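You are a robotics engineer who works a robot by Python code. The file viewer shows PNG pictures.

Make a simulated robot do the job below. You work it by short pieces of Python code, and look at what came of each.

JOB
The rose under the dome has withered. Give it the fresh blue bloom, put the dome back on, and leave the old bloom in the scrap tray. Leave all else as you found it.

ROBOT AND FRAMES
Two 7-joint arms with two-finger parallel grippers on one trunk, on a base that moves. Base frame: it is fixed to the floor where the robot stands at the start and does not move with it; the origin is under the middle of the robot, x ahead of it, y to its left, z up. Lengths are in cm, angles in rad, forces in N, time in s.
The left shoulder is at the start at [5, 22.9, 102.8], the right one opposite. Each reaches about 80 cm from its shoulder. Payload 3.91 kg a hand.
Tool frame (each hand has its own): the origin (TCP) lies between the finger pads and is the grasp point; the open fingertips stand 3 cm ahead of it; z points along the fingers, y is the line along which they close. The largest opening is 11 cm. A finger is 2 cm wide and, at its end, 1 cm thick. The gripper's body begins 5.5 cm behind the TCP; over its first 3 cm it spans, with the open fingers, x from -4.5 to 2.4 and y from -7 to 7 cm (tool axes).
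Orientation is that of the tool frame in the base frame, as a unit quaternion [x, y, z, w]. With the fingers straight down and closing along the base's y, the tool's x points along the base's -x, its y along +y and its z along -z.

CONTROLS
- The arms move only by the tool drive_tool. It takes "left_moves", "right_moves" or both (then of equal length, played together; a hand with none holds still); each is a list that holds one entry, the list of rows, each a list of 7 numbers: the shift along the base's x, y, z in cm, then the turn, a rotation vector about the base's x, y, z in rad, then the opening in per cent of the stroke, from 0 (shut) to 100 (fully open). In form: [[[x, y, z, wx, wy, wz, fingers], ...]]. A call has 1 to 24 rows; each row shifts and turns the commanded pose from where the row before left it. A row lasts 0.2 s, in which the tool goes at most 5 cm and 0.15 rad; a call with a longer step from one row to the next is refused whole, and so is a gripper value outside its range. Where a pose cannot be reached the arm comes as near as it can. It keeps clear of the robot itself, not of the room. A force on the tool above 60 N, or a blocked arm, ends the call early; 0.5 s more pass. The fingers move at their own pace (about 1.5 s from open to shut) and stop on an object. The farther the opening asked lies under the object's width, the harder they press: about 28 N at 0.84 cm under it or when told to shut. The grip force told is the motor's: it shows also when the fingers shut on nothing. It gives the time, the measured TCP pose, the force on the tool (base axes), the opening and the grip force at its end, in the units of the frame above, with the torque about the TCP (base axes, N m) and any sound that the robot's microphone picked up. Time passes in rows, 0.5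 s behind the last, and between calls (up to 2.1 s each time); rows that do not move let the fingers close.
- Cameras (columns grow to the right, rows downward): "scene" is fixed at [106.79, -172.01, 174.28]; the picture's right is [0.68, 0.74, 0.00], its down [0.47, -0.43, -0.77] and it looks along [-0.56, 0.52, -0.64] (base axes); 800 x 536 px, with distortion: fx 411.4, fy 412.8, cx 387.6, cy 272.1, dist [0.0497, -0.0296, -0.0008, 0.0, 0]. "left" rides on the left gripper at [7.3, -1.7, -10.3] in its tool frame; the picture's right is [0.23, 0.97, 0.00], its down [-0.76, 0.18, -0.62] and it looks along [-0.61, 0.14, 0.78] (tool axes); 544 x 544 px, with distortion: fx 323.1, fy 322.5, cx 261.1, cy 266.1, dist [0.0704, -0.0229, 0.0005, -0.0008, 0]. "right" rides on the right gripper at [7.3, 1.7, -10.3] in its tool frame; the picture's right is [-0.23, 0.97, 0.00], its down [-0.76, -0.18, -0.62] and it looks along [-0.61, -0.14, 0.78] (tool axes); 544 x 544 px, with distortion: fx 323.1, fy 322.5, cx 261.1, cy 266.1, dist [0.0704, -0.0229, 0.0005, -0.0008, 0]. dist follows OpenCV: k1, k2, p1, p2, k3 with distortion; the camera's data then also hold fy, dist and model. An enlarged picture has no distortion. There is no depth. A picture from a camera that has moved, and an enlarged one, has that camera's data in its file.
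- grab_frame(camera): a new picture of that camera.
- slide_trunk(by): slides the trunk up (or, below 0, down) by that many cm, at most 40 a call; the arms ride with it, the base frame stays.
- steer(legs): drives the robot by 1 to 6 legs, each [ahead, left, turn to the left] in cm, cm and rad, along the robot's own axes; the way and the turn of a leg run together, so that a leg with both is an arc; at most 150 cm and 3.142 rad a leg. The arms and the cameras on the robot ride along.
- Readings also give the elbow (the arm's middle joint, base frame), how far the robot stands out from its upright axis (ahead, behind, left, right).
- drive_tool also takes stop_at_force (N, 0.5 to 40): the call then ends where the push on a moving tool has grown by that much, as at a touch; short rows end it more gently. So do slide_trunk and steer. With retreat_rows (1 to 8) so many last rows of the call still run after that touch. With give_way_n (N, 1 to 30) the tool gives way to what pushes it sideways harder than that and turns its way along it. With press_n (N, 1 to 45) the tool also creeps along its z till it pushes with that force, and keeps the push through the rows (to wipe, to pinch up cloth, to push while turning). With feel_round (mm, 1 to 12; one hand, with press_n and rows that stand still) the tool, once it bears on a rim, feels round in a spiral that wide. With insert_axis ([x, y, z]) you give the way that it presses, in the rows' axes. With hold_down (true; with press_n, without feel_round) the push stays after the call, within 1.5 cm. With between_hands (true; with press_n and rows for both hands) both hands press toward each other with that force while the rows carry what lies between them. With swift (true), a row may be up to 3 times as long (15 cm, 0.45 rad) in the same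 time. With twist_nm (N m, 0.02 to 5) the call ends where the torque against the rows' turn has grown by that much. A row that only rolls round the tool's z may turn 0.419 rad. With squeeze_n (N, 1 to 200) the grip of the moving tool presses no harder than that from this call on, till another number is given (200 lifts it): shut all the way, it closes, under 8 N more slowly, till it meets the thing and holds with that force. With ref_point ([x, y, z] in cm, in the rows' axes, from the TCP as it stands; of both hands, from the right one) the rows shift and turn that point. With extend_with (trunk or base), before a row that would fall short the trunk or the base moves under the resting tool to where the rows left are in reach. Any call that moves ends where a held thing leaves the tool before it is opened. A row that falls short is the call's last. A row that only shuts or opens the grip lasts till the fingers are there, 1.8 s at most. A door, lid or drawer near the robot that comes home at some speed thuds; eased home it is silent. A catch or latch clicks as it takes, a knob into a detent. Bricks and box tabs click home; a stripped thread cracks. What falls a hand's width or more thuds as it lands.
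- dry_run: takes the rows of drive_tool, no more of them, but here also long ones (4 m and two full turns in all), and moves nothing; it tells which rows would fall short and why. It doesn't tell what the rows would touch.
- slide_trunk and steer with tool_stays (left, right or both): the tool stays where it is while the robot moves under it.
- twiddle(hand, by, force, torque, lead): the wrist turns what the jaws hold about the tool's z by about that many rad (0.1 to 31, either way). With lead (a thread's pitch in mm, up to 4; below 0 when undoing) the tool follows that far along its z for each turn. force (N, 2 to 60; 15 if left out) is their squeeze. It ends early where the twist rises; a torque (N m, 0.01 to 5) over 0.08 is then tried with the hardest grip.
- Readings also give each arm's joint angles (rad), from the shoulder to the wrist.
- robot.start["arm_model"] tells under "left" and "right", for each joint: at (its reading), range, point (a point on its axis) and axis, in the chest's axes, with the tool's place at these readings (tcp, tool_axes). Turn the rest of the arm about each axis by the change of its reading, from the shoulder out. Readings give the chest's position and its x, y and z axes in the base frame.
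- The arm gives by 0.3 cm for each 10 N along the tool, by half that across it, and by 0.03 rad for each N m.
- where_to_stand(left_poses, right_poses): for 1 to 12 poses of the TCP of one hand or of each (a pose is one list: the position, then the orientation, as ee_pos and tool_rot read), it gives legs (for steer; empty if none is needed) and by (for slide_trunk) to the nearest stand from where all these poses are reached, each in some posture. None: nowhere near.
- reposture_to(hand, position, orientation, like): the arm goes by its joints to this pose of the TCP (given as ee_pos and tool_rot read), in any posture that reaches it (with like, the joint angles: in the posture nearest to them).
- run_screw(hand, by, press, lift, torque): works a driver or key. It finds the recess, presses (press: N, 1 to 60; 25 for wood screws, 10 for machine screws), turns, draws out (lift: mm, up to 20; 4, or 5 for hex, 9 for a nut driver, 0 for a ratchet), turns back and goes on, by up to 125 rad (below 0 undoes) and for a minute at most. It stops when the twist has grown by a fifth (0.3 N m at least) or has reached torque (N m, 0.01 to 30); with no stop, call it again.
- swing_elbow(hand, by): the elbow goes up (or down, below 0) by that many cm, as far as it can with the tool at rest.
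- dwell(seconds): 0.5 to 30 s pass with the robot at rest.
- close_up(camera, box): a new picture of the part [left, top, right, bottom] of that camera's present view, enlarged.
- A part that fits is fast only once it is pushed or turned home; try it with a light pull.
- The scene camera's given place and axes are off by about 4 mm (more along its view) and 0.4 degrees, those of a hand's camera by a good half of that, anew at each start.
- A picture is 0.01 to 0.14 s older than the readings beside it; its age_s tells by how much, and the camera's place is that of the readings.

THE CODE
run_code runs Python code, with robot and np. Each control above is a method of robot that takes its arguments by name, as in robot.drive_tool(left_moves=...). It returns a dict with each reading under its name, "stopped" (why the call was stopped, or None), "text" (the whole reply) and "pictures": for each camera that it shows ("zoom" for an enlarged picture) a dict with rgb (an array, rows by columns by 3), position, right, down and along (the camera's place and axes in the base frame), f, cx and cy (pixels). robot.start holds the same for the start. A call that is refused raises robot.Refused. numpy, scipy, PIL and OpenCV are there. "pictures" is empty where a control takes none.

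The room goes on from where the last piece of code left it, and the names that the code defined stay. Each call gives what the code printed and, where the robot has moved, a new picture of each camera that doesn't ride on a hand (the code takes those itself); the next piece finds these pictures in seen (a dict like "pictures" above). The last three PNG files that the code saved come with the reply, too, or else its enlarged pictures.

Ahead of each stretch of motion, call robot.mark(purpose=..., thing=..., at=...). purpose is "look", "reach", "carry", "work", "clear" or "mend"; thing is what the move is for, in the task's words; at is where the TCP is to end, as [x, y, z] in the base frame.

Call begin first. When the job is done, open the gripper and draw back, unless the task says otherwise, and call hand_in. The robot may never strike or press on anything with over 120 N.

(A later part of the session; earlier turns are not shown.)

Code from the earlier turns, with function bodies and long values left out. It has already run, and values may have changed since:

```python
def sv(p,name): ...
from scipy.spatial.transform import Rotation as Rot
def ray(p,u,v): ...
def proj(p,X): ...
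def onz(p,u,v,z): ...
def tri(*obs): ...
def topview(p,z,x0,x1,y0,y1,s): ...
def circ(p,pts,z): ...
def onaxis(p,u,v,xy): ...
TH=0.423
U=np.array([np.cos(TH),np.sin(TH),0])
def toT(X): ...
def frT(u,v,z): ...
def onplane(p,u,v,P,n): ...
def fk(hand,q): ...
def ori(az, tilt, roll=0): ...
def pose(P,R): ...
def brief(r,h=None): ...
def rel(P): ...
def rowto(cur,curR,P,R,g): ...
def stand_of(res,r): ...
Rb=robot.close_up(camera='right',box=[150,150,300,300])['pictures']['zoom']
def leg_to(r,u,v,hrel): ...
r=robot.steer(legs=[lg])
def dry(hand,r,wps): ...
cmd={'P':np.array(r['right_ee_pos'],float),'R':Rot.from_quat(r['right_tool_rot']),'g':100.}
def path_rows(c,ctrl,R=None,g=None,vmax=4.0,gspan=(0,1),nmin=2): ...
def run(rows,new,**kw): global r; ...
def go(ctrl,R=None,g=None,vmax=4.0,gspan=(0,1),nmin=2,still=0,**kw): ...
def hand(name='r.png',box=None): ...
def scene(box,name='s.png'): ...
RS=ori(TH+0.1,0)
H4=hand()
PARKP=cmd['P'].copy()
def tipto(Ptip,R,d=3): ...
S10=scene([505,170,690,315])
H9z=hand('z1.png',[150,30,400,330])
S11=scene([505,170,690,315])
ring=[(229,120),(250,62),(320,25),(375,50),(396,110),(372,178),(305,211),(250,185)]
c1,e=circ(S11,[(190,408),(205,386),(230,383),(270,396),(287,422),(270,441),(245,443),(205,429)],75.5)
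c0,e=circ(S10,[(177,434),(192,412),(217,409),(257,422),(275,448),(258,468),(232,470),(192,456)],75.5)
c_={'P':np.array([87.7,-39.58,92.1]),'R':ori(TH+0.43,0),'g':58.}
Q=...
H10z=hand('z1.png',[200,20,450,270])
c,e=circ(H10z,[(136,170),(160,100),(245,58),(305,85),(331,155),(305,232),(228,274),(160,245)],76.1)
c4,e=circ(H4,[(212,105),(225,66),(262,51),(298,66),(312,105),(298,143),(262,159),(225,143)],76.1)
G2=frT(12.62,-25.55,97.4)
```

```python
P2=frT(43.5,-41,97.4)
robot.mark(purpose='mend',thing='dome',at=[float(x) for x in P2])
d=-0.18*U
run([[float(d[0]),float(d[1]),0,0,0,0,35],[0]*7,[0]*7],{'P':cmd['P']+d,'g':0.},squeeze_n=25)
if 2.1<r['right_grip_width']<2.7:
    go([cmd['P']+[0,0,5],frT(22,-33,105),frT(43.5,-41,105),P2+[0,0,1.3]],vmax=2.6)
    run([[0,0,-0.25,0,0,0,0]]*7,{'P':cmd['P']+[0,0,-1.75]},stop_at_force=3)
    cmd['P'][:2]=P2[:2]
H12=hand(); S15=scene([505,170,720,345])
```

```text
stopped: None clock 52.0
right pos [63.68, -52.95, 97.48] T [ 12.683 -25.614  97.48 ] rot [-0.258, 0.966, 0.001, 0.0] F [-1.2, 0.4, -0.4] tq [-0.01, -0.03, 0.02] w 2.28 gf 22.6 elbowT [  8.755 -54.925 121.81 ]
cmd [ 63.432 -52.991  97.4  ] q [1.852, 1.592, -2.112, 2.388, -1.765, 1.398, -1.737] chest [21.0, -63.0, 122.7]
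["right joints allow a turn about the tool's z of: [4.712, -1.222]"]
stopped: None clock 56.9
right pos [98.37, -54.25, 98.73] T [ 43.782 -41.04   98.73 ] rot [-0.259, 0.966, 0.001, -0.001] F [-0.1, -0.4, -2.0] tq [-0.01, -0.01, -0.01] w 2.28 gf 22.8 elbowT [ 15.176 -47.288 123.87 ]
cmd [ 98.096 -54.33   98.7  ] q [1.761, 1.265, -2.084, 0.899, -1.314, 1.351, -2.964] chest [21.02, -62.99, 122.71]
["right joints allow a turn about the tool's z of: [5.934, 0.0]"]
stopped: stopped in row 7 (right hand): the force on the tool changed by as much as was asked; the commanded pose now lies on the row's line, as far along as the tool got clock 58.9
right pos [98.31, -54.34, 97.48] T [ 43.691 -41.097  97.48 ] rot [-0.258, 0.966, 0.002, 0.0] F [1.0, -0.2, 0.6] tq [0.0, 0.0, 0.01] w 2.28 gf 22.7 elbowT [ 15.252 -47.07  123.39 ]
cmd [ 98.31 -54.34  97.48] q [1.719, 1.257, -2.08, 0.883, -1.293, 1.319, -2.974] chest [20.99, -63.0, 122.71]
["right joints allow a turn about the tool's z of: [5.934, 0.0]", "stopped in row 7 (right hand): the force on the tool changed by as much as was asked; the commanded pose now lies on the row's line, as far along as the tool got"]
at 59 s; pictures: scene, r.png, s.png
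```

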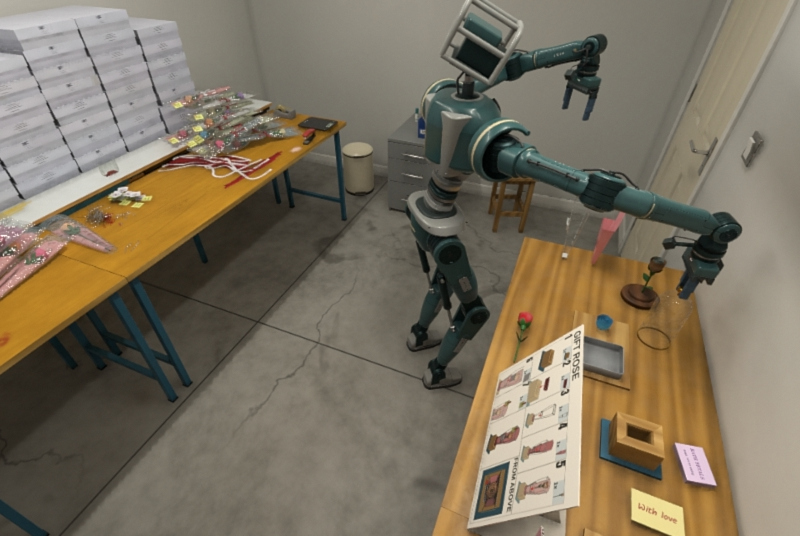

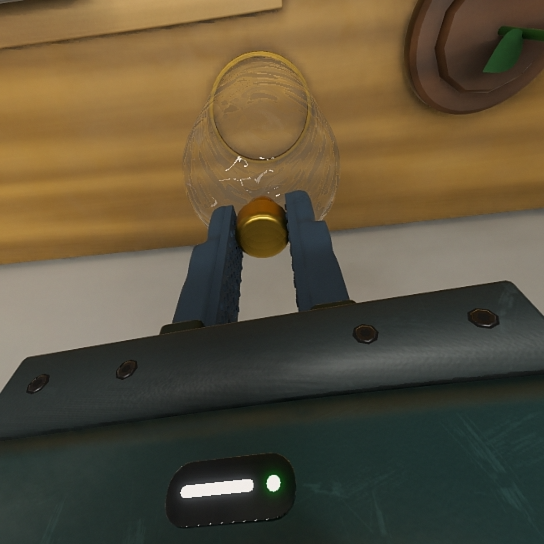

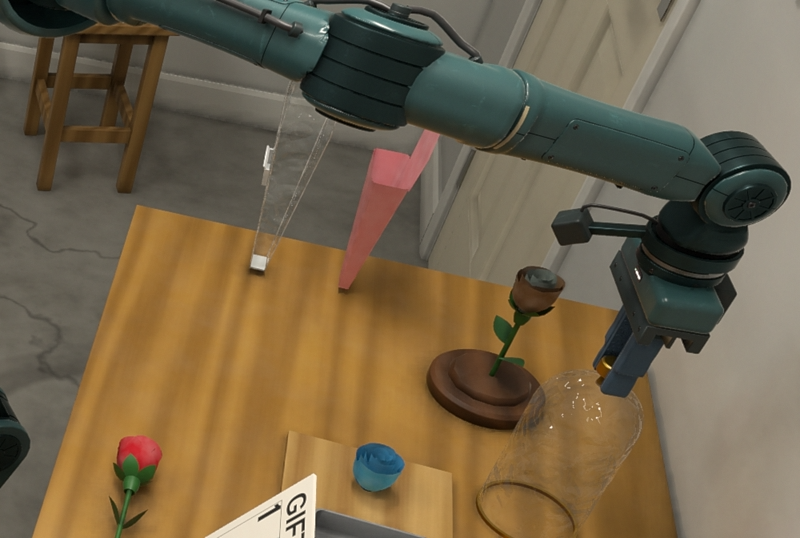

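```python
cmd['P']=np.array([*P2[:2],97.42]); P2=cmd['P'].copy(); RB=ori(TH+0.43,0)
robot.mark(purpose='clear',thing='dome',at=[float(x) for x in P2+[0,0,4]])
run([[0,0,0,0,0,0,50]],{'g':50.})
robot.mark(purpose='reach',thing='old bloom',at=[87.7,-39.58,91.8])
ctrl=[P2+[0,0,5],P2+[0,0,8],[87.7,-39.58,105],[87.7,-39.58,102],[87.7,-39.58,96.8]]
print(np.array([toT(q) for q in path_rows(cmd,ctrl,RB,62,2.8)[2]]))
go(ctrl,R=RB,g=62,vmax=2.8)
H13=hand(); H13z=hand('z1.png',[170,20,380,230]); S16=scene([505,170,720,345])
```

```text
stopped: None clock 59.6
right pos [98.31, -54.36, 97.47] T [ 43.682 -41.115  97.47 ] rot [-0.258, 0.966, 0.002, 0.0] F [-0.7, -0.6, -0.2] tq [0.01, -0.01, -0.03] w 5.49 gf 0.1 elbowT [ 14.937 -46.698 123.16 ]
cmd [ 98.096 -54.33   97.42 ] q [1.719, 1.258, -2.08, 0.883, -1.295, 1.319, -2.972] chest [21.0, -62.99, 122.71]
["right joints allow a turn about the tool's z of: [5.934, 0.0]"]
[[ 43.5   -41.     97.42 ]
 [ 43.5   -40.999  97.799]
 [ 43.493 -40.964  98.86 ]
 [ 43.428 -40.629 100.448]
 [ 43.188 -39.388 102.076]
 [ 42.777 -37.26  103.14 ]
 [ 42.284 -34.709 103.661]
 [ 41.759 -31.995 103.762]
 [ 41.237 -29.293 103.481]
 [ 40.752 -26.784 102.78 ]
 [ 40.357 -24.745 101.549]
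 [ 40.139 -23.613  99.837]
 [ 40.081 -23.315  98.24 ]
 [ 40.075 -23.283  97.179]
 [ 40.075 -23.283  96.8  ]]
stopped: None clock 62.8
right pos [87.65, -39.54, 96.85] T [ 40.045 -23.226  96.85 ] rot [-0.414, 0.91, -0.001, 0.002] F [0.4, -0.1, -0.6] tq [-0.02, -0.03, 0.0] w 6.69 gf 0.0 elbowT [ 17.193 -41.418 124.19 ]
cmd [ 87.7  -39.58  96.8 ] q [1.714, 1.058, -2.049, 1.164, -1.365, 1.276, -2.824] chest [20.94, -63.04, 122.63]
["right joints allow a turn about the tool's z of: [5.934, -0.175]"]
at 63 s; pictures: scene, r.png, z1.png, s.png
```

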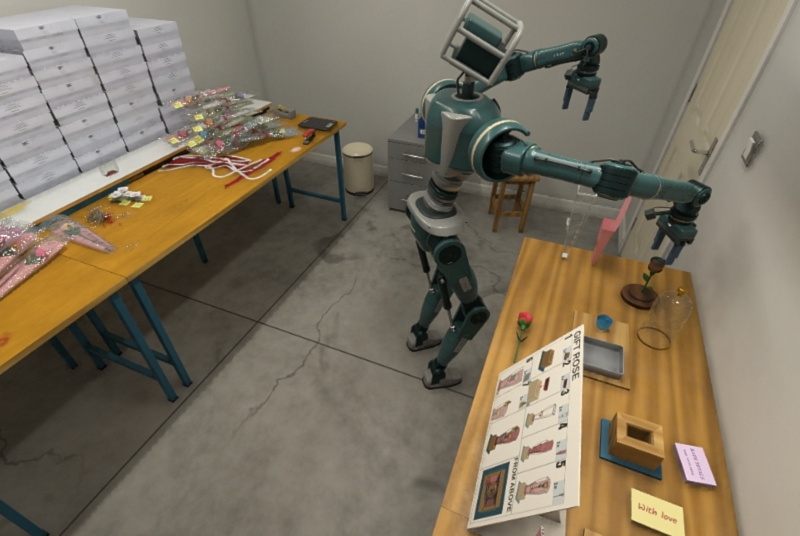

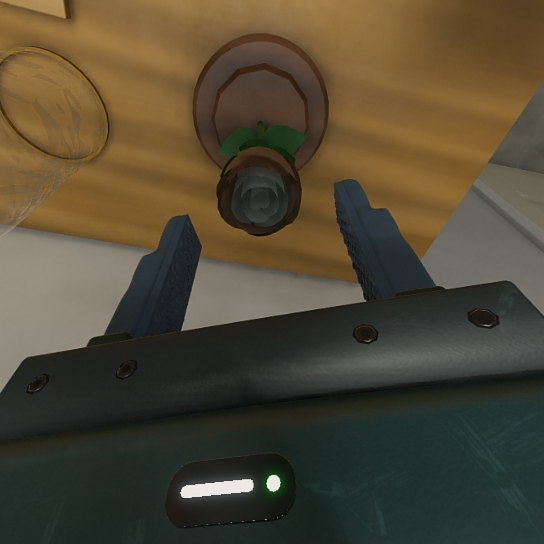

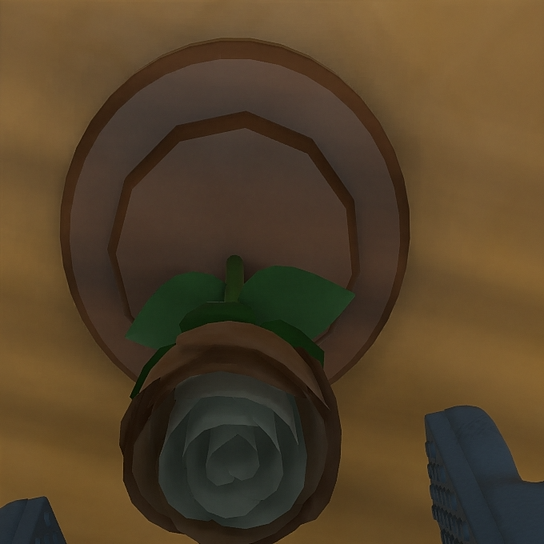

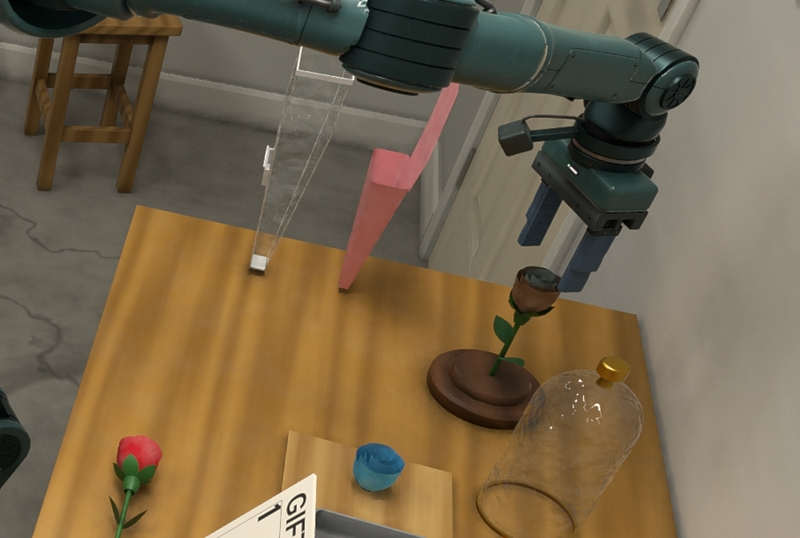

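```python
print(onz(H13z,232,462,92.4),onz(H13z,235,262,78.7))
G3=np.array([87.88,-39.62,91.8])
robot.mark(purpose='reach',thing='old bloom',at=[float(x) for x in G3])
go([G3],g=55,vmax=1.5,stop_at_force=5)
if not r['stopped']:
    run([[0]*7]*3,{'g':0.},squeeze_n=22)
    H14z=hand('z2.png',[130,30,430,330])
    XP=frT(10.2,-27,91.8)
    if 4.0<r['right_grip_width']<4.7:
        robot.mark(purpose='carry',thing='rose',at=[float(x) for x in XP])
        go([G3+[0,0,1.4]],vmax=0.45)
H15z=hand('z1.png',[130,30,430,330]); S17=scene([505,170,720,345])
```

```text
[ 87.779 -39.463  92.4  ] [ 87.817 -39.405  78.7  ]
stopped: None clock 65.2
right pos [87.93, -39.57, 91.83] T [ 40.288 -23.368  91.83 ] rot [-0.414, 0.91, -0.001, 0.001] F [0.3, -0.2, -0.7] tq [-0.01, -0.02, 0.02] w 6.07 gf 0.1 elbowT [ 17.927 -40.082 121.81 ]
cmd [ 87.88 -39.62  91.8 ] q [1.587, 1.016, -2.042, 1.089, -1.344, 1.171, -2.859] chest [20.95, -63.03, 122.63]
["right joints allow a turn about the tool's z of: [5.934, 0.0]"]
stopped: None clock 66.6
right pos [87.89, -39.52, 91.85] T [ 40.273 -23.306  91.85 ] rot [-0.417, 0.909, -0.001, 0.002] F [0.2, -0.1, 0.2] tq [-0.01, -0.02, 0.1] w 4.26 gf 21.9 elbowT [ 18.238 -40.145 122.21 ]
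cmd [ 87.88 -39.62  91.8 ] q [1.587, 1.016, -2.04, 1.091, -1.344, 1.171, -2.864] chest [20.94, -63.03, 122.63]
["right joints allow a turn about the tool's z of: [5.934, 0.0]"]
stopped: None clock 67.8
right pos [87.91, -39.5, 93.2] T [ 40.299 -23.296  93.2  ] rot [-0.416, 0.909, -0.002, 0.002] F [0.5, 0.2, -6.2] tq [0.01, 0.0, 0.0] w 4.23 gf 19.7 elbowT [ 17.689 -40.391 122.5  ]
cmd [ 87.88 -39.62  93.2 ] q [1.618, 1.031, -2.035, 1.11, -1.354, 1.204, -2.852] chest [20.98, -63.05, 122.59]
["right joints allow a turn about the tool's z of: [5.934, 0.0]"]
at 68 s; pictures: scene, z2.png, z1.png, s.png
```

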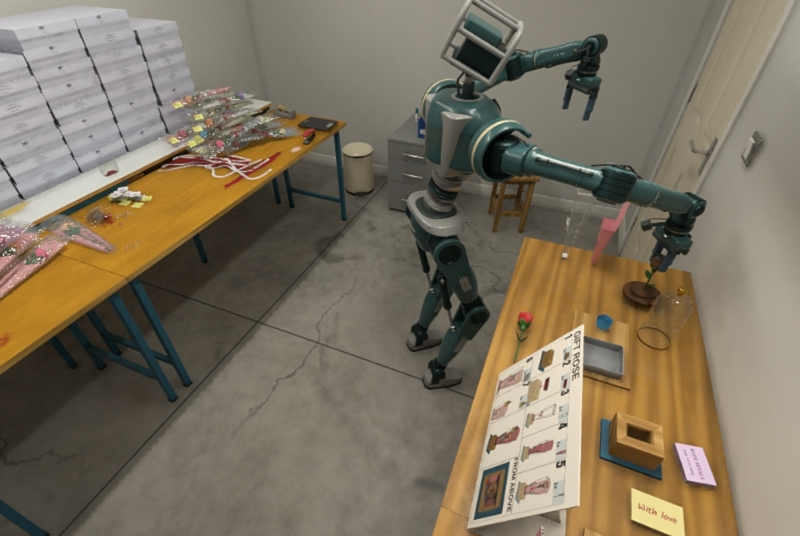

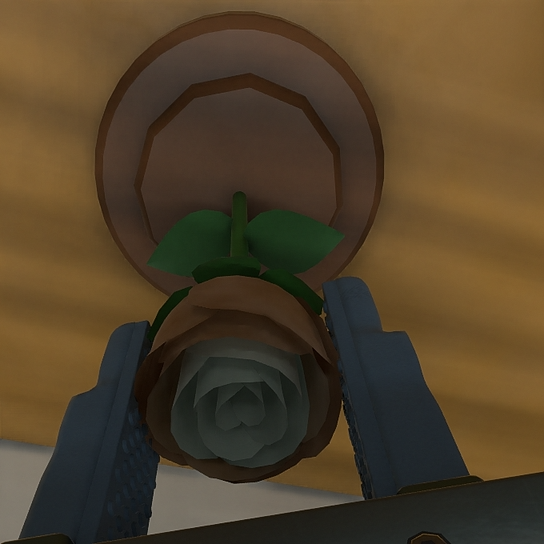

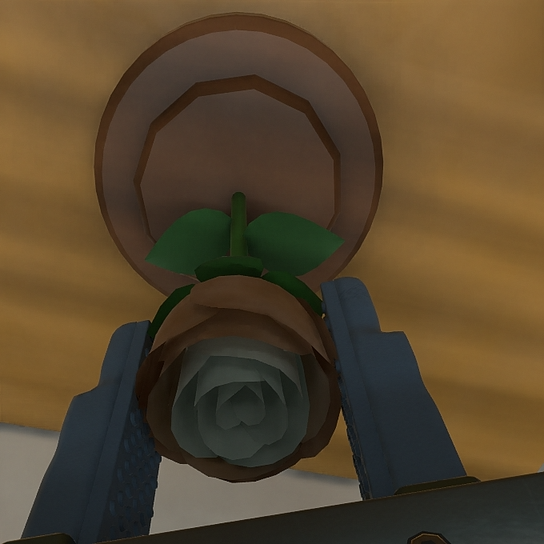

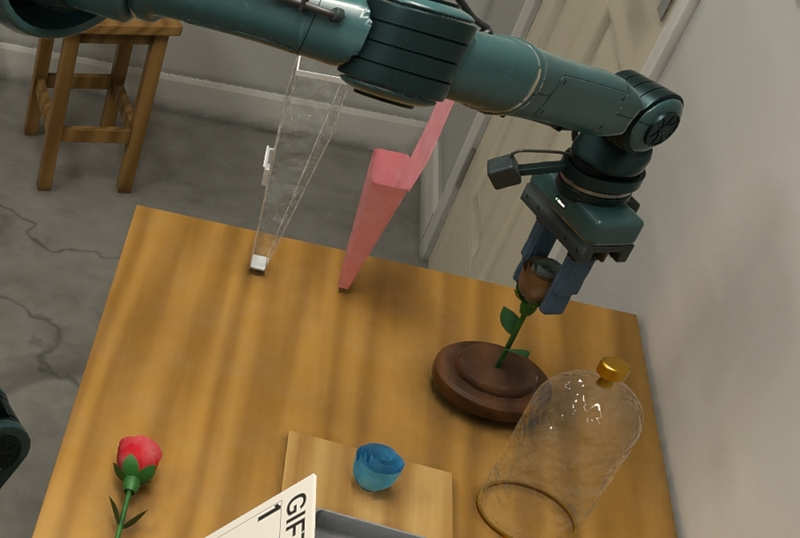

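```python
cmdL={'P':np.array(r['left_ee_pos'],float),'R':Rot.from_quat(r['left_tool_rot']),'g':100.}
azL,tiltL=-0.68,0.8; RL=ori(TH+azL,tiltL); aL=np.array([np.cos(azL),np.sin(azL)])
XT=np.array([10.4,-27.0])
tipc=frT(*(XT-2.4*aL),78.6+np.sin(tiltL)); HOLD=tipto(tipc,RL)
STB=HOLD-RL.apply([0,0,7])+[0,0,1.5]
print(toT(HOLD),toT(STB))
rowsR,newR,QR=path_rows(cmd,[frT(30,-28.5,93.3),frT(20,-28,93.3),frT(10.2,-27,93.0)],nmin=24)
rowsL,newL,QL=path_rows(cmdL,[frT(-1,5,115),frT(-2,-14,96),STB],R=RL,g=0,nmin=24)
print(np.array([toT(q) for q in QL[::3]]), np.abs(np.array(rowsL)[:,:3]).max(), np.linalg.norm(np.array(rowsL)[:,3:6],axis=1).max())
print(robot.dry_run(left_moves=[rowsL],right_moves=[rowsR])['text'])
def merge(rows,k):
    A=np.array(rows); return [[*map(float,A[i:i+k,:6].sum(0)),float(A[min(i+k,len(A))-1,6])] for i in range(0,len(A),k)]
RR=merge(rowsR,2)+[[0,0,-1.2,0,0,0,0],[0]*7,[0]*7,[0,0,4,0,0,0,0]]
LL=merge(rowsL,2)+[[0]*7,[*map(float,HOLD+[0,0,1]-STB),0,0,0,0],[0,0,-1.8,0,0,0,0],[0]*7]
print(robot.dry_run(left_moves=[LL],right_moves=[RR])['text'])
```

```text
[  6.86  -24.138  81.407] [  2.956 -20.98   87.784]
[[  4.838  15.303 123.68 ]
 [  4.013  13.724 122.328]
 [  2.324   9.512 118.568]
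 [  0.778   3.531 112.975]
 [ -0.104  -3.291 106.345]
 [ -0.114 -10.025  99.568]
 [  0.747 -15.756  93.582]
 [  2.137 -19.616  89.355]
 [  2.956 -20.98   87.784]] 2.2879000885952365 0.09685353267751953
every row is in reach
every row is in reach
at 68 s; pictures: scene
```

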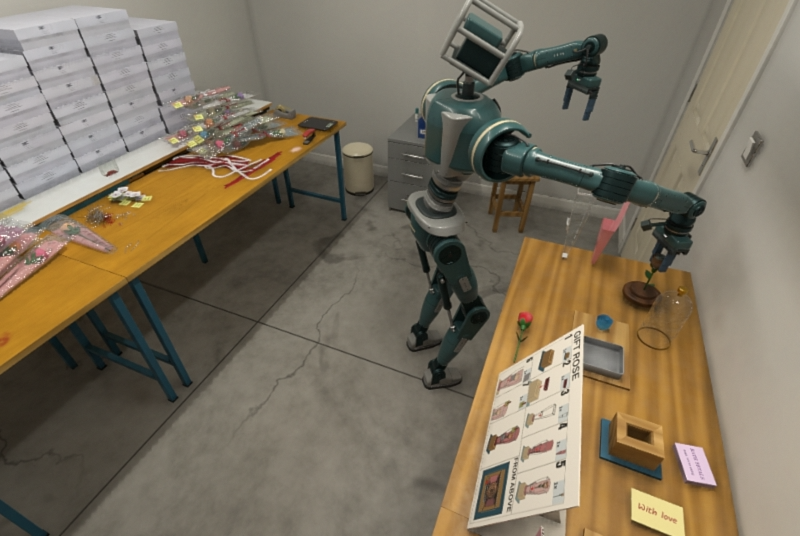

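```python
STB=frT(0.5,-19,86.5)
rowsL,newL,QL=path_rows(cmdL,[frT(-2,5,115),frT(-3.5,-13,95),STB],R=RL,g=4,nmin=24)
t=robot.dry_run(left_moves=[rowsL],right_moves=[rowsR])['text']; print(t)
if t.startswith('every'):
    robot.mark(purpose='carry',thing='rose',at=[float(x) for x in XP])
    run(rowsR,newR,left_moves=[rowsL]); cmdL.update(newL); brief(r,'left')
    if not r['stopped'] and r['right_contact_force'][2]<-4:
        go([XP],vmax=0.35,still=3)
H16z=hand('z1.png',[130,30,430,330]); S18=scene([480,170,690,345]); L3=robot.grab_frame(camera='left')['pictures']['left']; sv(L3,'l.png')
```

```text
every row is in reach
stopped: None clock 73.3
right pos [62.14, -55.1, 93.24] T [ 10.397 -26.942  93.24 ] rot [-0.415, 0.91, 0.001, -0.002] F [0.3, -0.7, -5.7] tq [0.01, -0.02, -0.01] w 4.19 gf 19.8 elbowT [  8.236 -55.47  121.58 ]
cmd [ 61.984 -55.233  93.   ] q [1.644, 1.613, -2.117, 2.421, -1.936, 1.267, -2.019] chest [21.01, -63.08, 122.72]
["left joints allow a turn about the tool's z of: [1.047, -6.109]", "right joints allow a turn about the tool's z of: [4.887, -0.873]"]
stopped: None clock 73.3
left pos [49.74, -51.82, 86.47] T [  0.436 -18.861  86.47 ] rot [0.118, 0.914, -0.052, 0.385] F [0.0, 0.4, -0.3] tq [0.01, -0.03, -0.03] w 0.43 gf 0.2 elbowT [-16.642  17.307 109.87 ]
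stopped: None clock 75.2
right pos [62.22, -55.11, 91.76] T [ 10.465 -26.984  91.76 ] rot [-0.415, 0.91, 0.001, -0.002] F [0.0, 0.6, -5.8] tq [0.02, -0.04, 0.01] w 4.19 gf 19.7 elbowT [  8.563 -54.718 121.62 ]
cmd [ 61.984 -55.233  91.8  ] q [1.614, 1.592, -2.138, 2.402, -1.972, 1.227, -2.005] chest [21.01, -63.08, 122.72]
["right joints allow a turn about the tool's z of: [4.887, -0.873]"]
at 75 s; pictures: scene, z1.png, s.png, l.png
```

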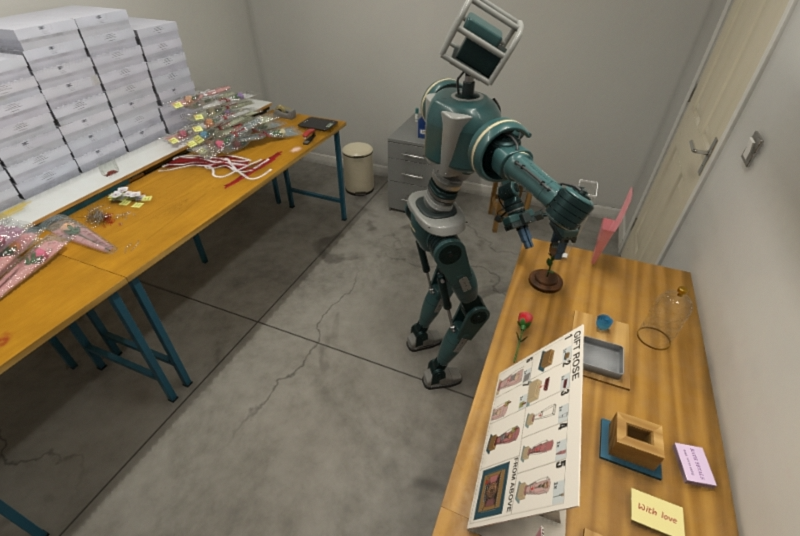

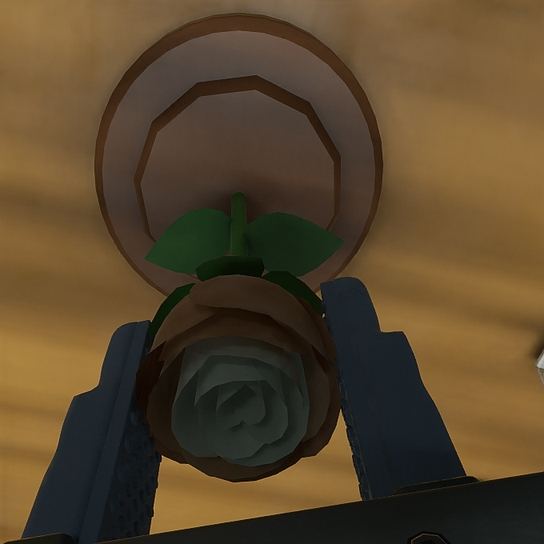

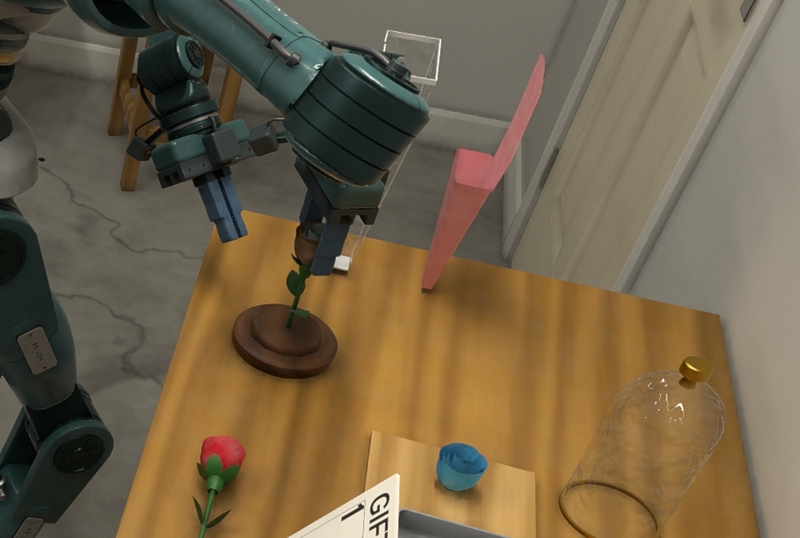

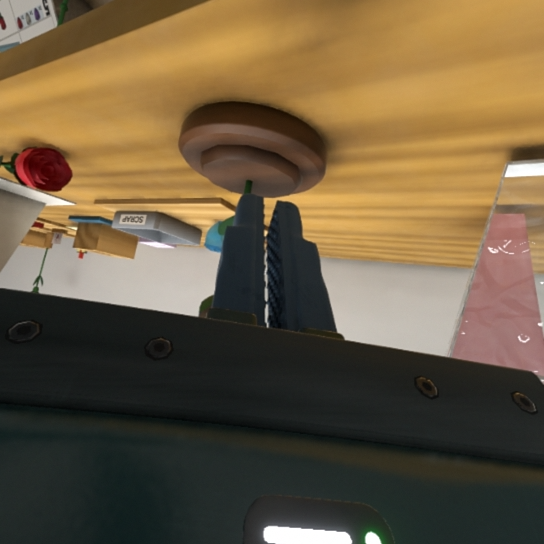

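```python
print('stem foot by left cam',toT(onz(L3,249,180,78.7)), toT(tri((L3,249,180),(H16z,238,199))[0]))
robot.mark(purpose='reach',thing='base of the rose',at=[float(x) for x in HOLD])
rowsL,newL,QL=path_rows(cmdL,[HOLD+[0,0,2.5]-RL.apply([0,0,1.5]),HOLD+[0,0,0.7]],vmax=1.8)
n=len(rowsL); rowsR=[[0,0,-0.22/3 if i<3 else 0,0,0,0,0] for i in range(n)]
run(rowsR,{'P':cmd['P']+[0,0,-0.22]},left_moves=[rowsL]); cmdL.update(newL); brief(r,'left')
H17z=hand('z1.png',[130,30,430,330]); S19=scene([495,205,595,300]); L4=robot.grab_frame(camera='left')['pictures']['left']; sv(L4,'l.png')
```

```text
stem foot by left cam [ 10.825 -27.611  78.7  ] [ 10.202 -27.108  79.017]
stopped: None clock 77.4
right pos [62.19, -55.1, 91.74] T [ 10.442 -26.963  91.74 ] rot [-0.415, 0.91, 0.001, -0.002] F [-0.6, 0.2, -0.1] tq [0.0, -0.03, 0.0] w 4.19 gf 19.5 elbowT [  8.523 -55.391 121.69 ]
cmd [ 61.984 -55.233  91.58 ] q [1.613, 1.592, -2.136, 2.402, -1.972, 1.227, -2.005] chest [20.96, -63.08, 122.67]
["left joints allow a turn about the tool's z of: [1.047, -1.222]", "right joints allow a turn about the tool's z of: [4.887, -0.873]"]
stopped: None clock 77.4
left pos [57.6, -53.78, 82.06] T [  6.799 -23.875  82.06 ] rot [0.118, 0.914, -0.052, 0.385] F [-0.3, 0.4, 0.4] tq [-0.02, 0.0, 0.0] w 0.43 gf 0.1 elbowT [-16.375  10.3   104.79 ]
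at 77 s; pictures: scene, z1.png, s.png, l.png
```

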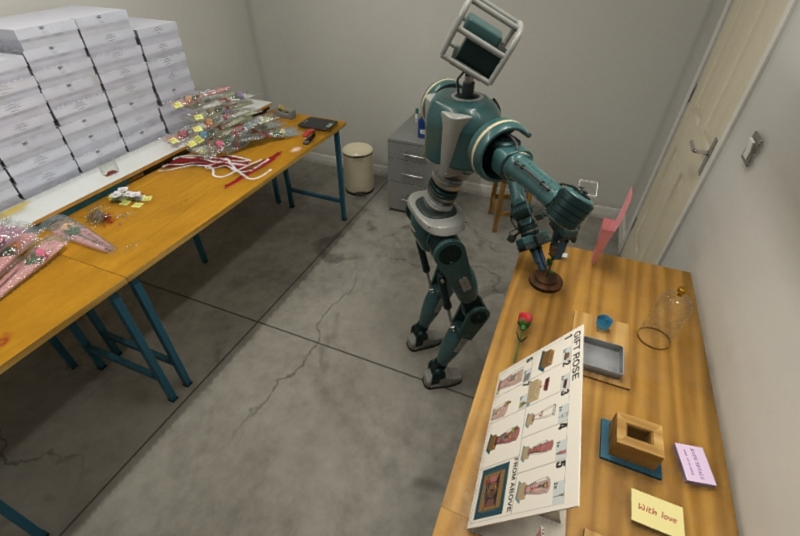

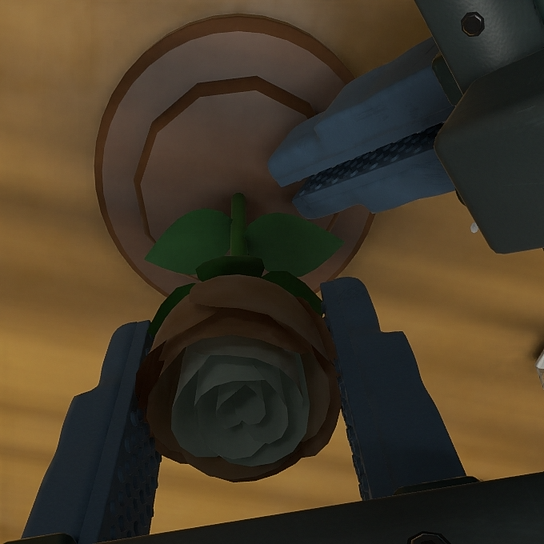

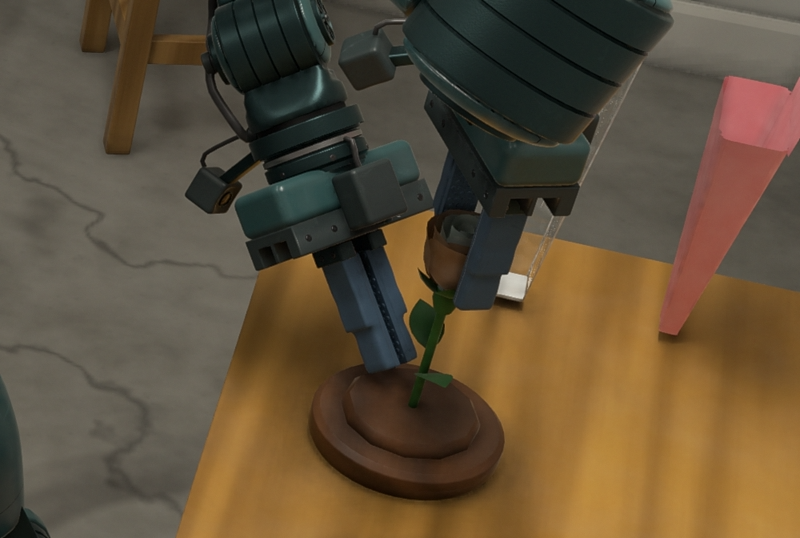

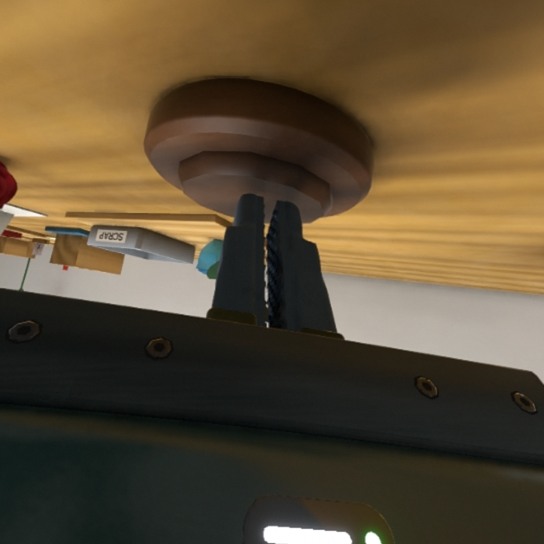

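```python
SEAT=cmd['P'].copy()
robot.mark(purpose='work',thing='base of the rose',at=[float(x) for x in HOLD])
r=robot.drive_tool(left_moves=[[[0,0,0,0,0,0,4]]*7],press_n=20,insert_axis=[0,0,-1],hold_down=True)
brief(r); print(r['text'].split('stops so far')[1])
H18z=hand('z1.png',[130,30,430,330]); S20=scene([495,205,595,300])
```

```text
stopped: None clock 79.0
left pos [57.61, -54.17, 81.74] T [  6.648 -24.235  81.74 ] rot [0.119, 0.909, -0.054, 0.395] F [0.4, -0.2, 19.3] tq [-0.06, -0.3, 0.02] w 0.43 gf 0.1 elbowT [-16.857  10.034 104.59 ]
right pos [62.18, -55.1, 91.74] T [ 10.433 -26.959  91.74 ] rot [-0.415, 0.91, 0.0, 0.0] F [1.8, -0.1, -0.5] tq [-0.05, 0.0, 0.05] w 4.19 gf 19.6 elbowT [  8.582 -54.748 121.54 ]
: 1
at 79 s; pictures: scene, z1.png, s.png
```

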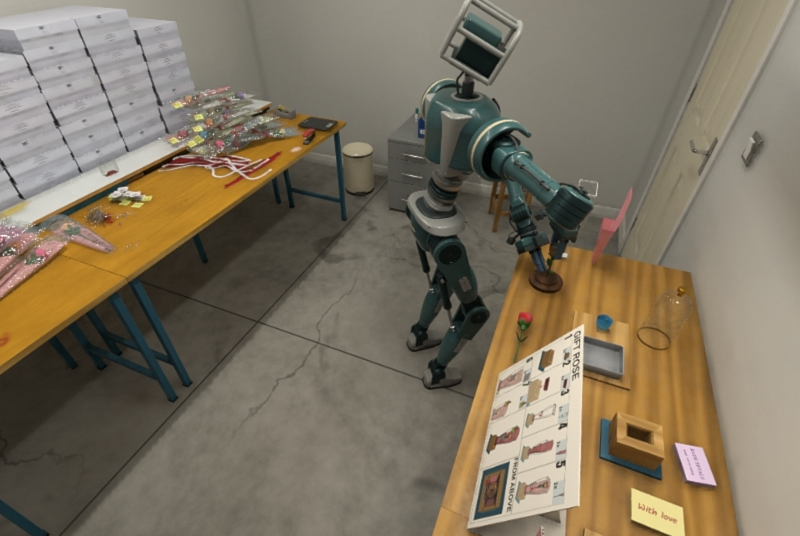

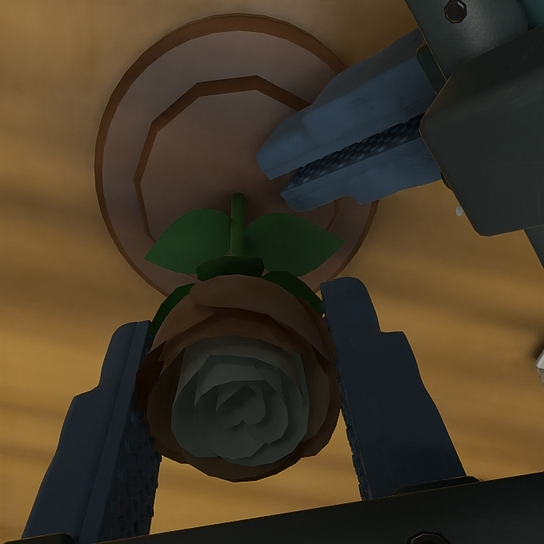

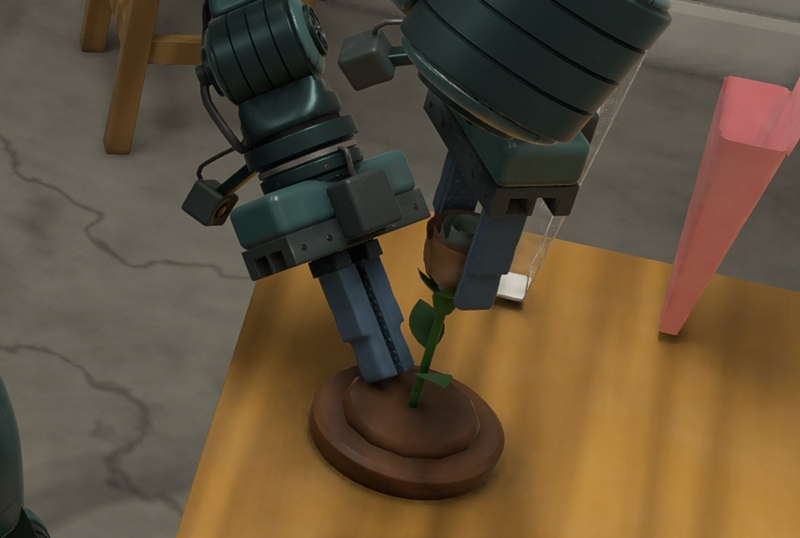

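```python
Sref=scene([532,238,572,274],None); Href=hand(None,[200,160,330,300])
robot.mark(purpose='work',thing='old bloom',at=[float(x) for x in SEAT+[0,0,3.6]])
dz=[0.1,0.15,0.2,0.2,0.2,0.25,0.3,0.4,0.5,0.5,0.5,0.3]
run([[0,0,d,0,0,0,0] for d in dz],{'P':cmd['P']+[0,0,sum(dz)]},stop_at_force=22); brief(r,'left')
H19z=hand('z1.png',[130,30,430,330]); S21=scene([495,205,595,300]); S21z=scene([532,238,572,274],'z2.png')
```

```text
stopped: None clock 82.5
right pos [62.08, -55.22, 95.24] T [ 10.293 -27.027  95.24 ] rot [-0.414, 0.91, 0.001, -0.001] F [0.1, -0.2, 0.7] tq [0.0, -0.02, 0.0] w 4.1 gf 17.2 elbowT [  7.609 -55.692 121.72 ]
cmd [ 61.984 -55.233  95.18 ] q [1.663, 1.641, -2.046, 2.445, -1.869, 1.335, -2.044] chest [20.86, -63.12, 122.68]
["right joints allow a turn about the tool's z of: [5.061, -0.873]", 'heard: pop']
stopped: None clock 82.5
left pos [57.57, -54.15, 81.73] T [  6.619 -24.2    81.73 ] rot [0.119, 0.909, -0.054, 0.396] F [0.3, -0.4, 20.1] tq [-0.07, -0.32, -0.02] w 0.43 gf 0.1 elbowT [-16.857  10.034 104.59 ]
at 83 s; pictures: scene, z1.png, s.png, z2.png
```

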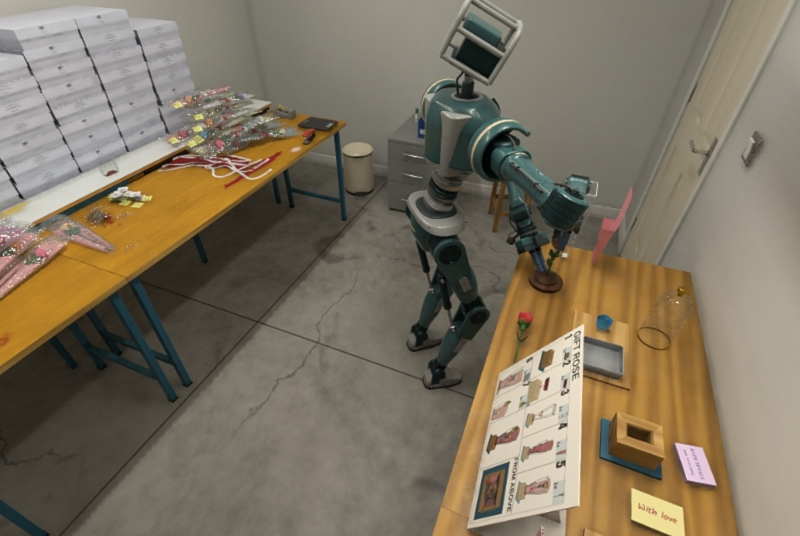

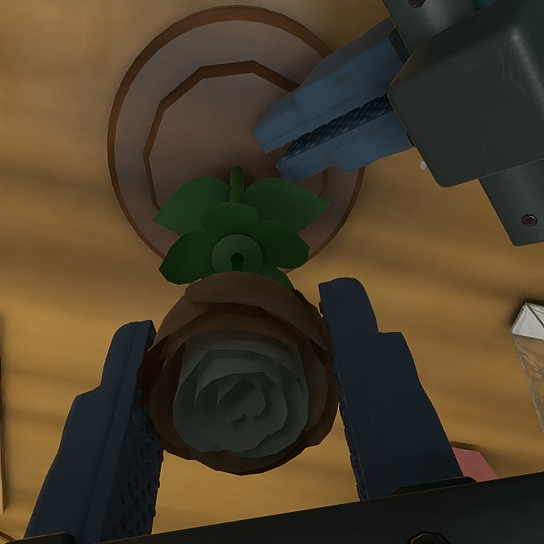

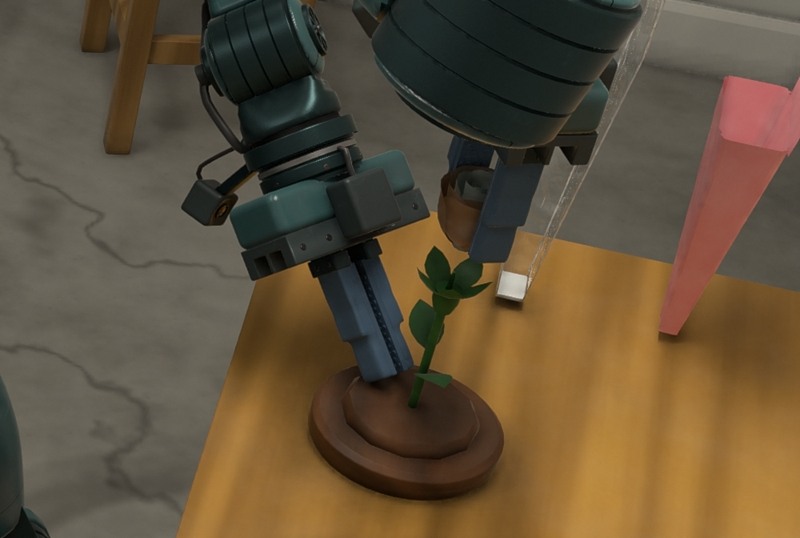

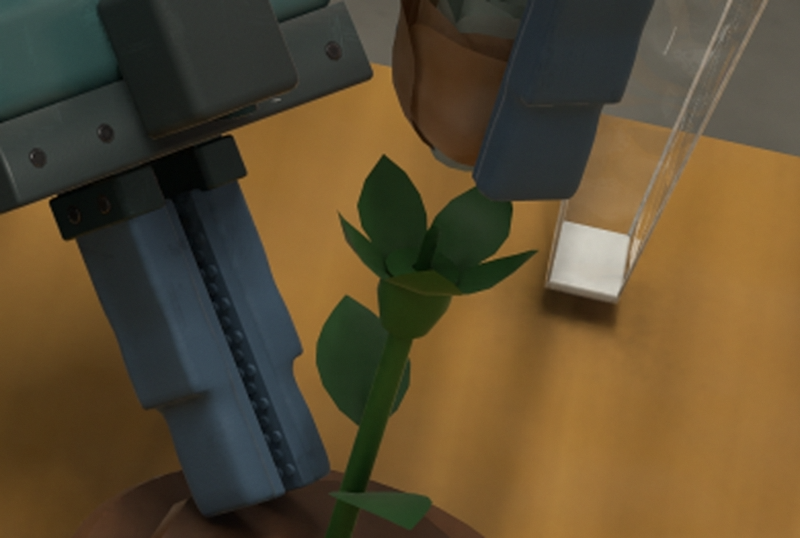

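```python
HoldRef=hand('z2.png',[211,130,311,230]); HOVER=cmd['P'].copy(); qHover=r['right_joint angles']
print([toT(onz(Rb,*p,79.5)) for p in [(296,396),(155,446),(216,267),(67,324)]])
RT=ori(TH-0.5,0); TR=frT(28.6,-57.6,83.0)
robot.mark(purpose='carry',thing='old bloom',at=[float(x) for x in TR-[0,0,1.7]])
ctrl=[frT(16,-33,97),frT(28.6,-57.6,97),TR]
rows,new,Q=path_rows(cmd,ctrl,R=RT,vmax=2.7); t=robot.dry_run(right_moves=[rows])['text']; print(t,len(rows))
if t.startswith('every'): run(rows,new)
H20=hand(); S22=scene([530,215,700,400])
```

```text
[array([ 33.878, -52.557,  79.5  ]), array([ 33.732, -62.764,  79.5  ]), array([ 23.674, -52.424,  79.5  ]), array([ 23.438, -62.516,  79.5  ])]
every row is in reach 24
stopped: None clock 87.6
right pos [91.55, -75.46, 83.09] T [ 28.857 -57.581  83.09 ] rot [0.038, 0.999, -0.001, 0.003] F [0.9, -0.8, -0.2] tq [-0.03, -0.02, -0.04] w 4.1 gf 16.5 elbowT [  5.635 -57.567 121.22 ]
cmd [ 91.324 -75.583  83.   ] q [1.599, 1.7, -2.374, 1.206, -1.246, 0.853, -2.567] chest [20.86, -63.12, 122.67]
["right joints allow a turn about the tool's z of: [5.585, -0.349]"]
at 88 s; pictures: scene, z2.png, r.png, s.png
```

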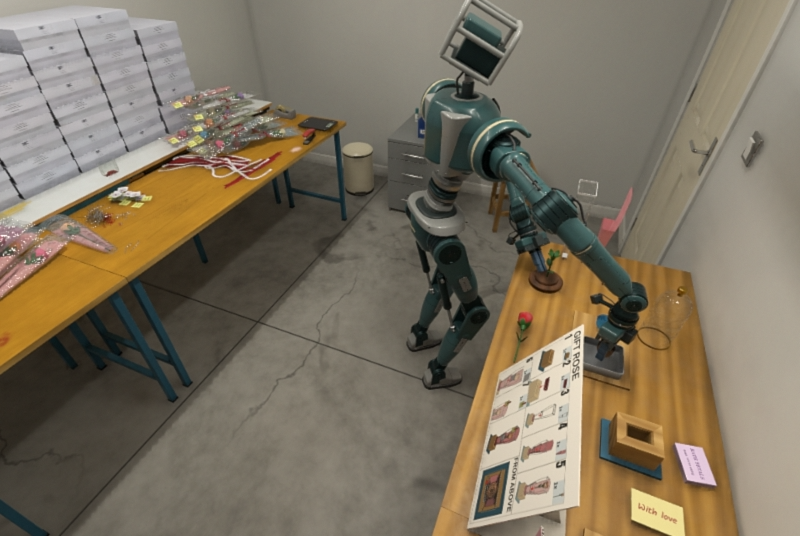

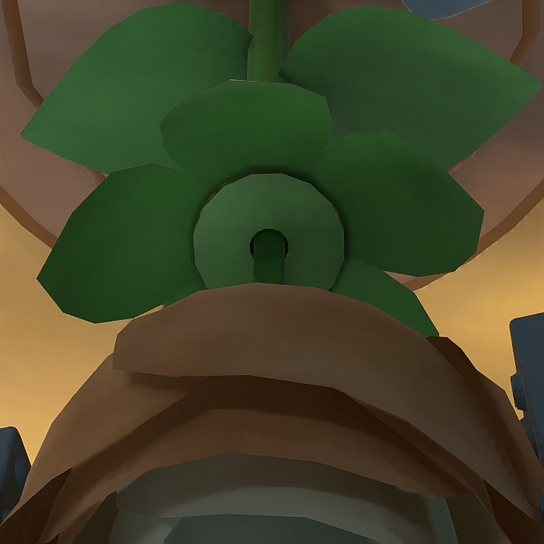

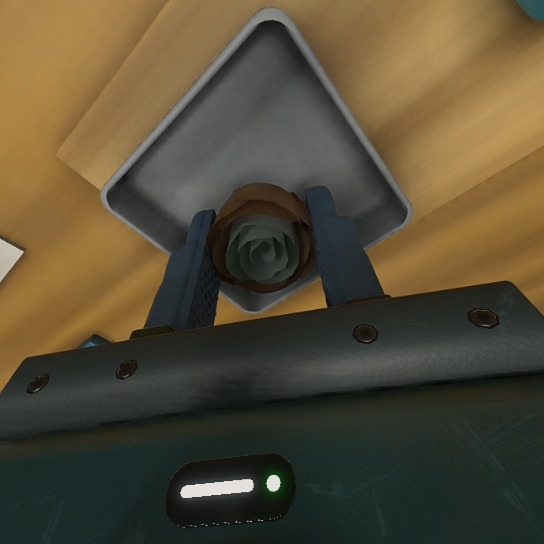

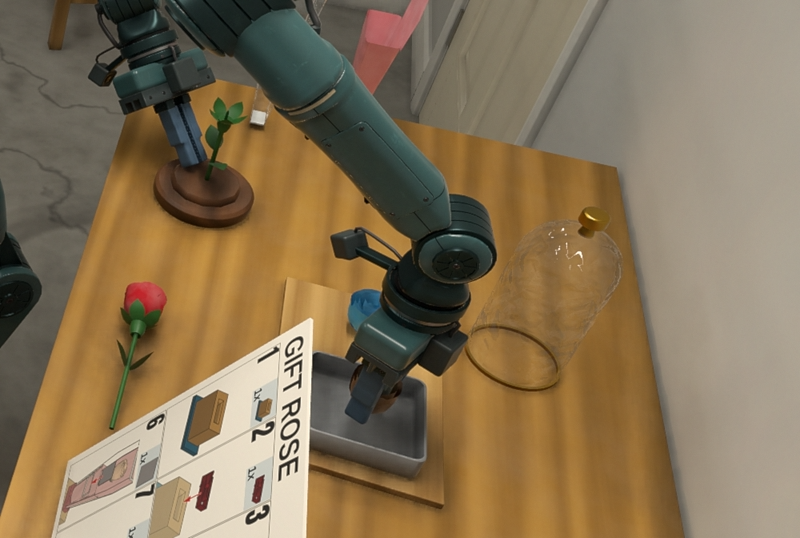

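```python
robot.mark(purpose='carry',thing='old bloom',at=[float(x) for x in TR-[0,0,1.7]])
dz=[0.4,0.45,0.35,0.25,0.2,0.2,0.2,0.2,0.2]
run([[0,0,-d,0,0,0,0] for d in dz],{'P':cmd['P']-[0,0,sum(dz)]},stop_at_force=2.5)
cmd['P']=np.array([TR[0],TR[1],cmd['P'][2]-(0.06 if r['stopped'] else 0)]); ZTRAY=cmd['P'][2]
H21=hand(None)
robot.mark(purpose='clear',thing='old bloom',at=[float(x) for x in TR+[0,0,3]])
run([[0,0,0,0,0,0,56]],{'g':56.})
H22=hand('z2.png')
RBl=ori(TH-0.15,0); BH=frT(28.45,-44.05,85.8)
robot.mark(purpose='reach',thing='blue bloom',at=[float(x) for x in BH-[0,0,5.2]])
go([cmd['P']+[0,0,5],cmd['P']+[0,0,8],BH+[0,0,3],BH],R=RBl,g=62,gspan=(0.4,0.9),vmax=2.4,still=1)
H23=hand(); S23=scene([530,215,700,400])
```

```text
stopped: stopped in row 8 (right hand): the force on the tool changed by as much as was asked; the commanded pose now lies on the row's line, as far along as the tool got clock 89.6
right pos [91.41, -75.48, 81.29] T [ 28.721 -57.541  81.29 ] rot [0.037, 0.999, -0.001, 0.003] F [-0.1, -0.3, 0.9] tq [0.01, 0.0, -0.02] w 4.1 gf 17.1 elbowT [  7.769 -55.874 121.07 ]
cmd [ 91.41 -75.48  81.29] q [1.456, 1.62, -2.379, 1.159, -1.084, 0.754, -2.632] chest [20.88, -63.02, 122.71]
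["right joints allow a turn about the tool's z of: [5.585, -0.349]", "stopped in row 8 (right hand): the force on the tool changed by as much as was asked; the commanded pose now lies on the row's line, as far along as the tool got"]
stopped: None clock 90.4
right pos [91.39, -75.57, 81.18] T [ 28.666 -57.615  81.18 ] rot [0.036, 0.999, 0.002, 0.001] F [0.4, -0.3, -0.3] tq [0.02, -0.02, -0.01] w 6.12 gf 0.1 elbowT [  7.476 -55.818 121.27 ]
cmd [ 91.324 -75.583  81.23 ] q [1.454, 1.616, -2.384, 1.148, -1.056, 0.754, -2.655] chest [20.88, -63.02, 122.72]
["right joints allow a turn about the tool's z of: [5.585, -0.349]"]
stopped: None clock 93.3
right pos [85.74, -63.11, 85.67] T [ 28.628 -43.934  85.67 ] rot [-0.136, 0.991, 0.0, 0.0] F [-0.3, -0.7, 0.7] tq [-0.01, 0.01, 0.01] w 6.73 gf 0.1 elbowT [  7.512 -55.956 122.04 ]
cmd [ 85.625 -63.289  85.8  ] q [1.319, 1.639, -1.943, 1.56, -1.541, 0.949, -2.393] chest [20.89, -63.02, 122.75]
["right joints allow a turn about the tool's z of: [5.411, -0.524]"]
at 93 s; pictures: scene, z2.png, r.png, s.png
```

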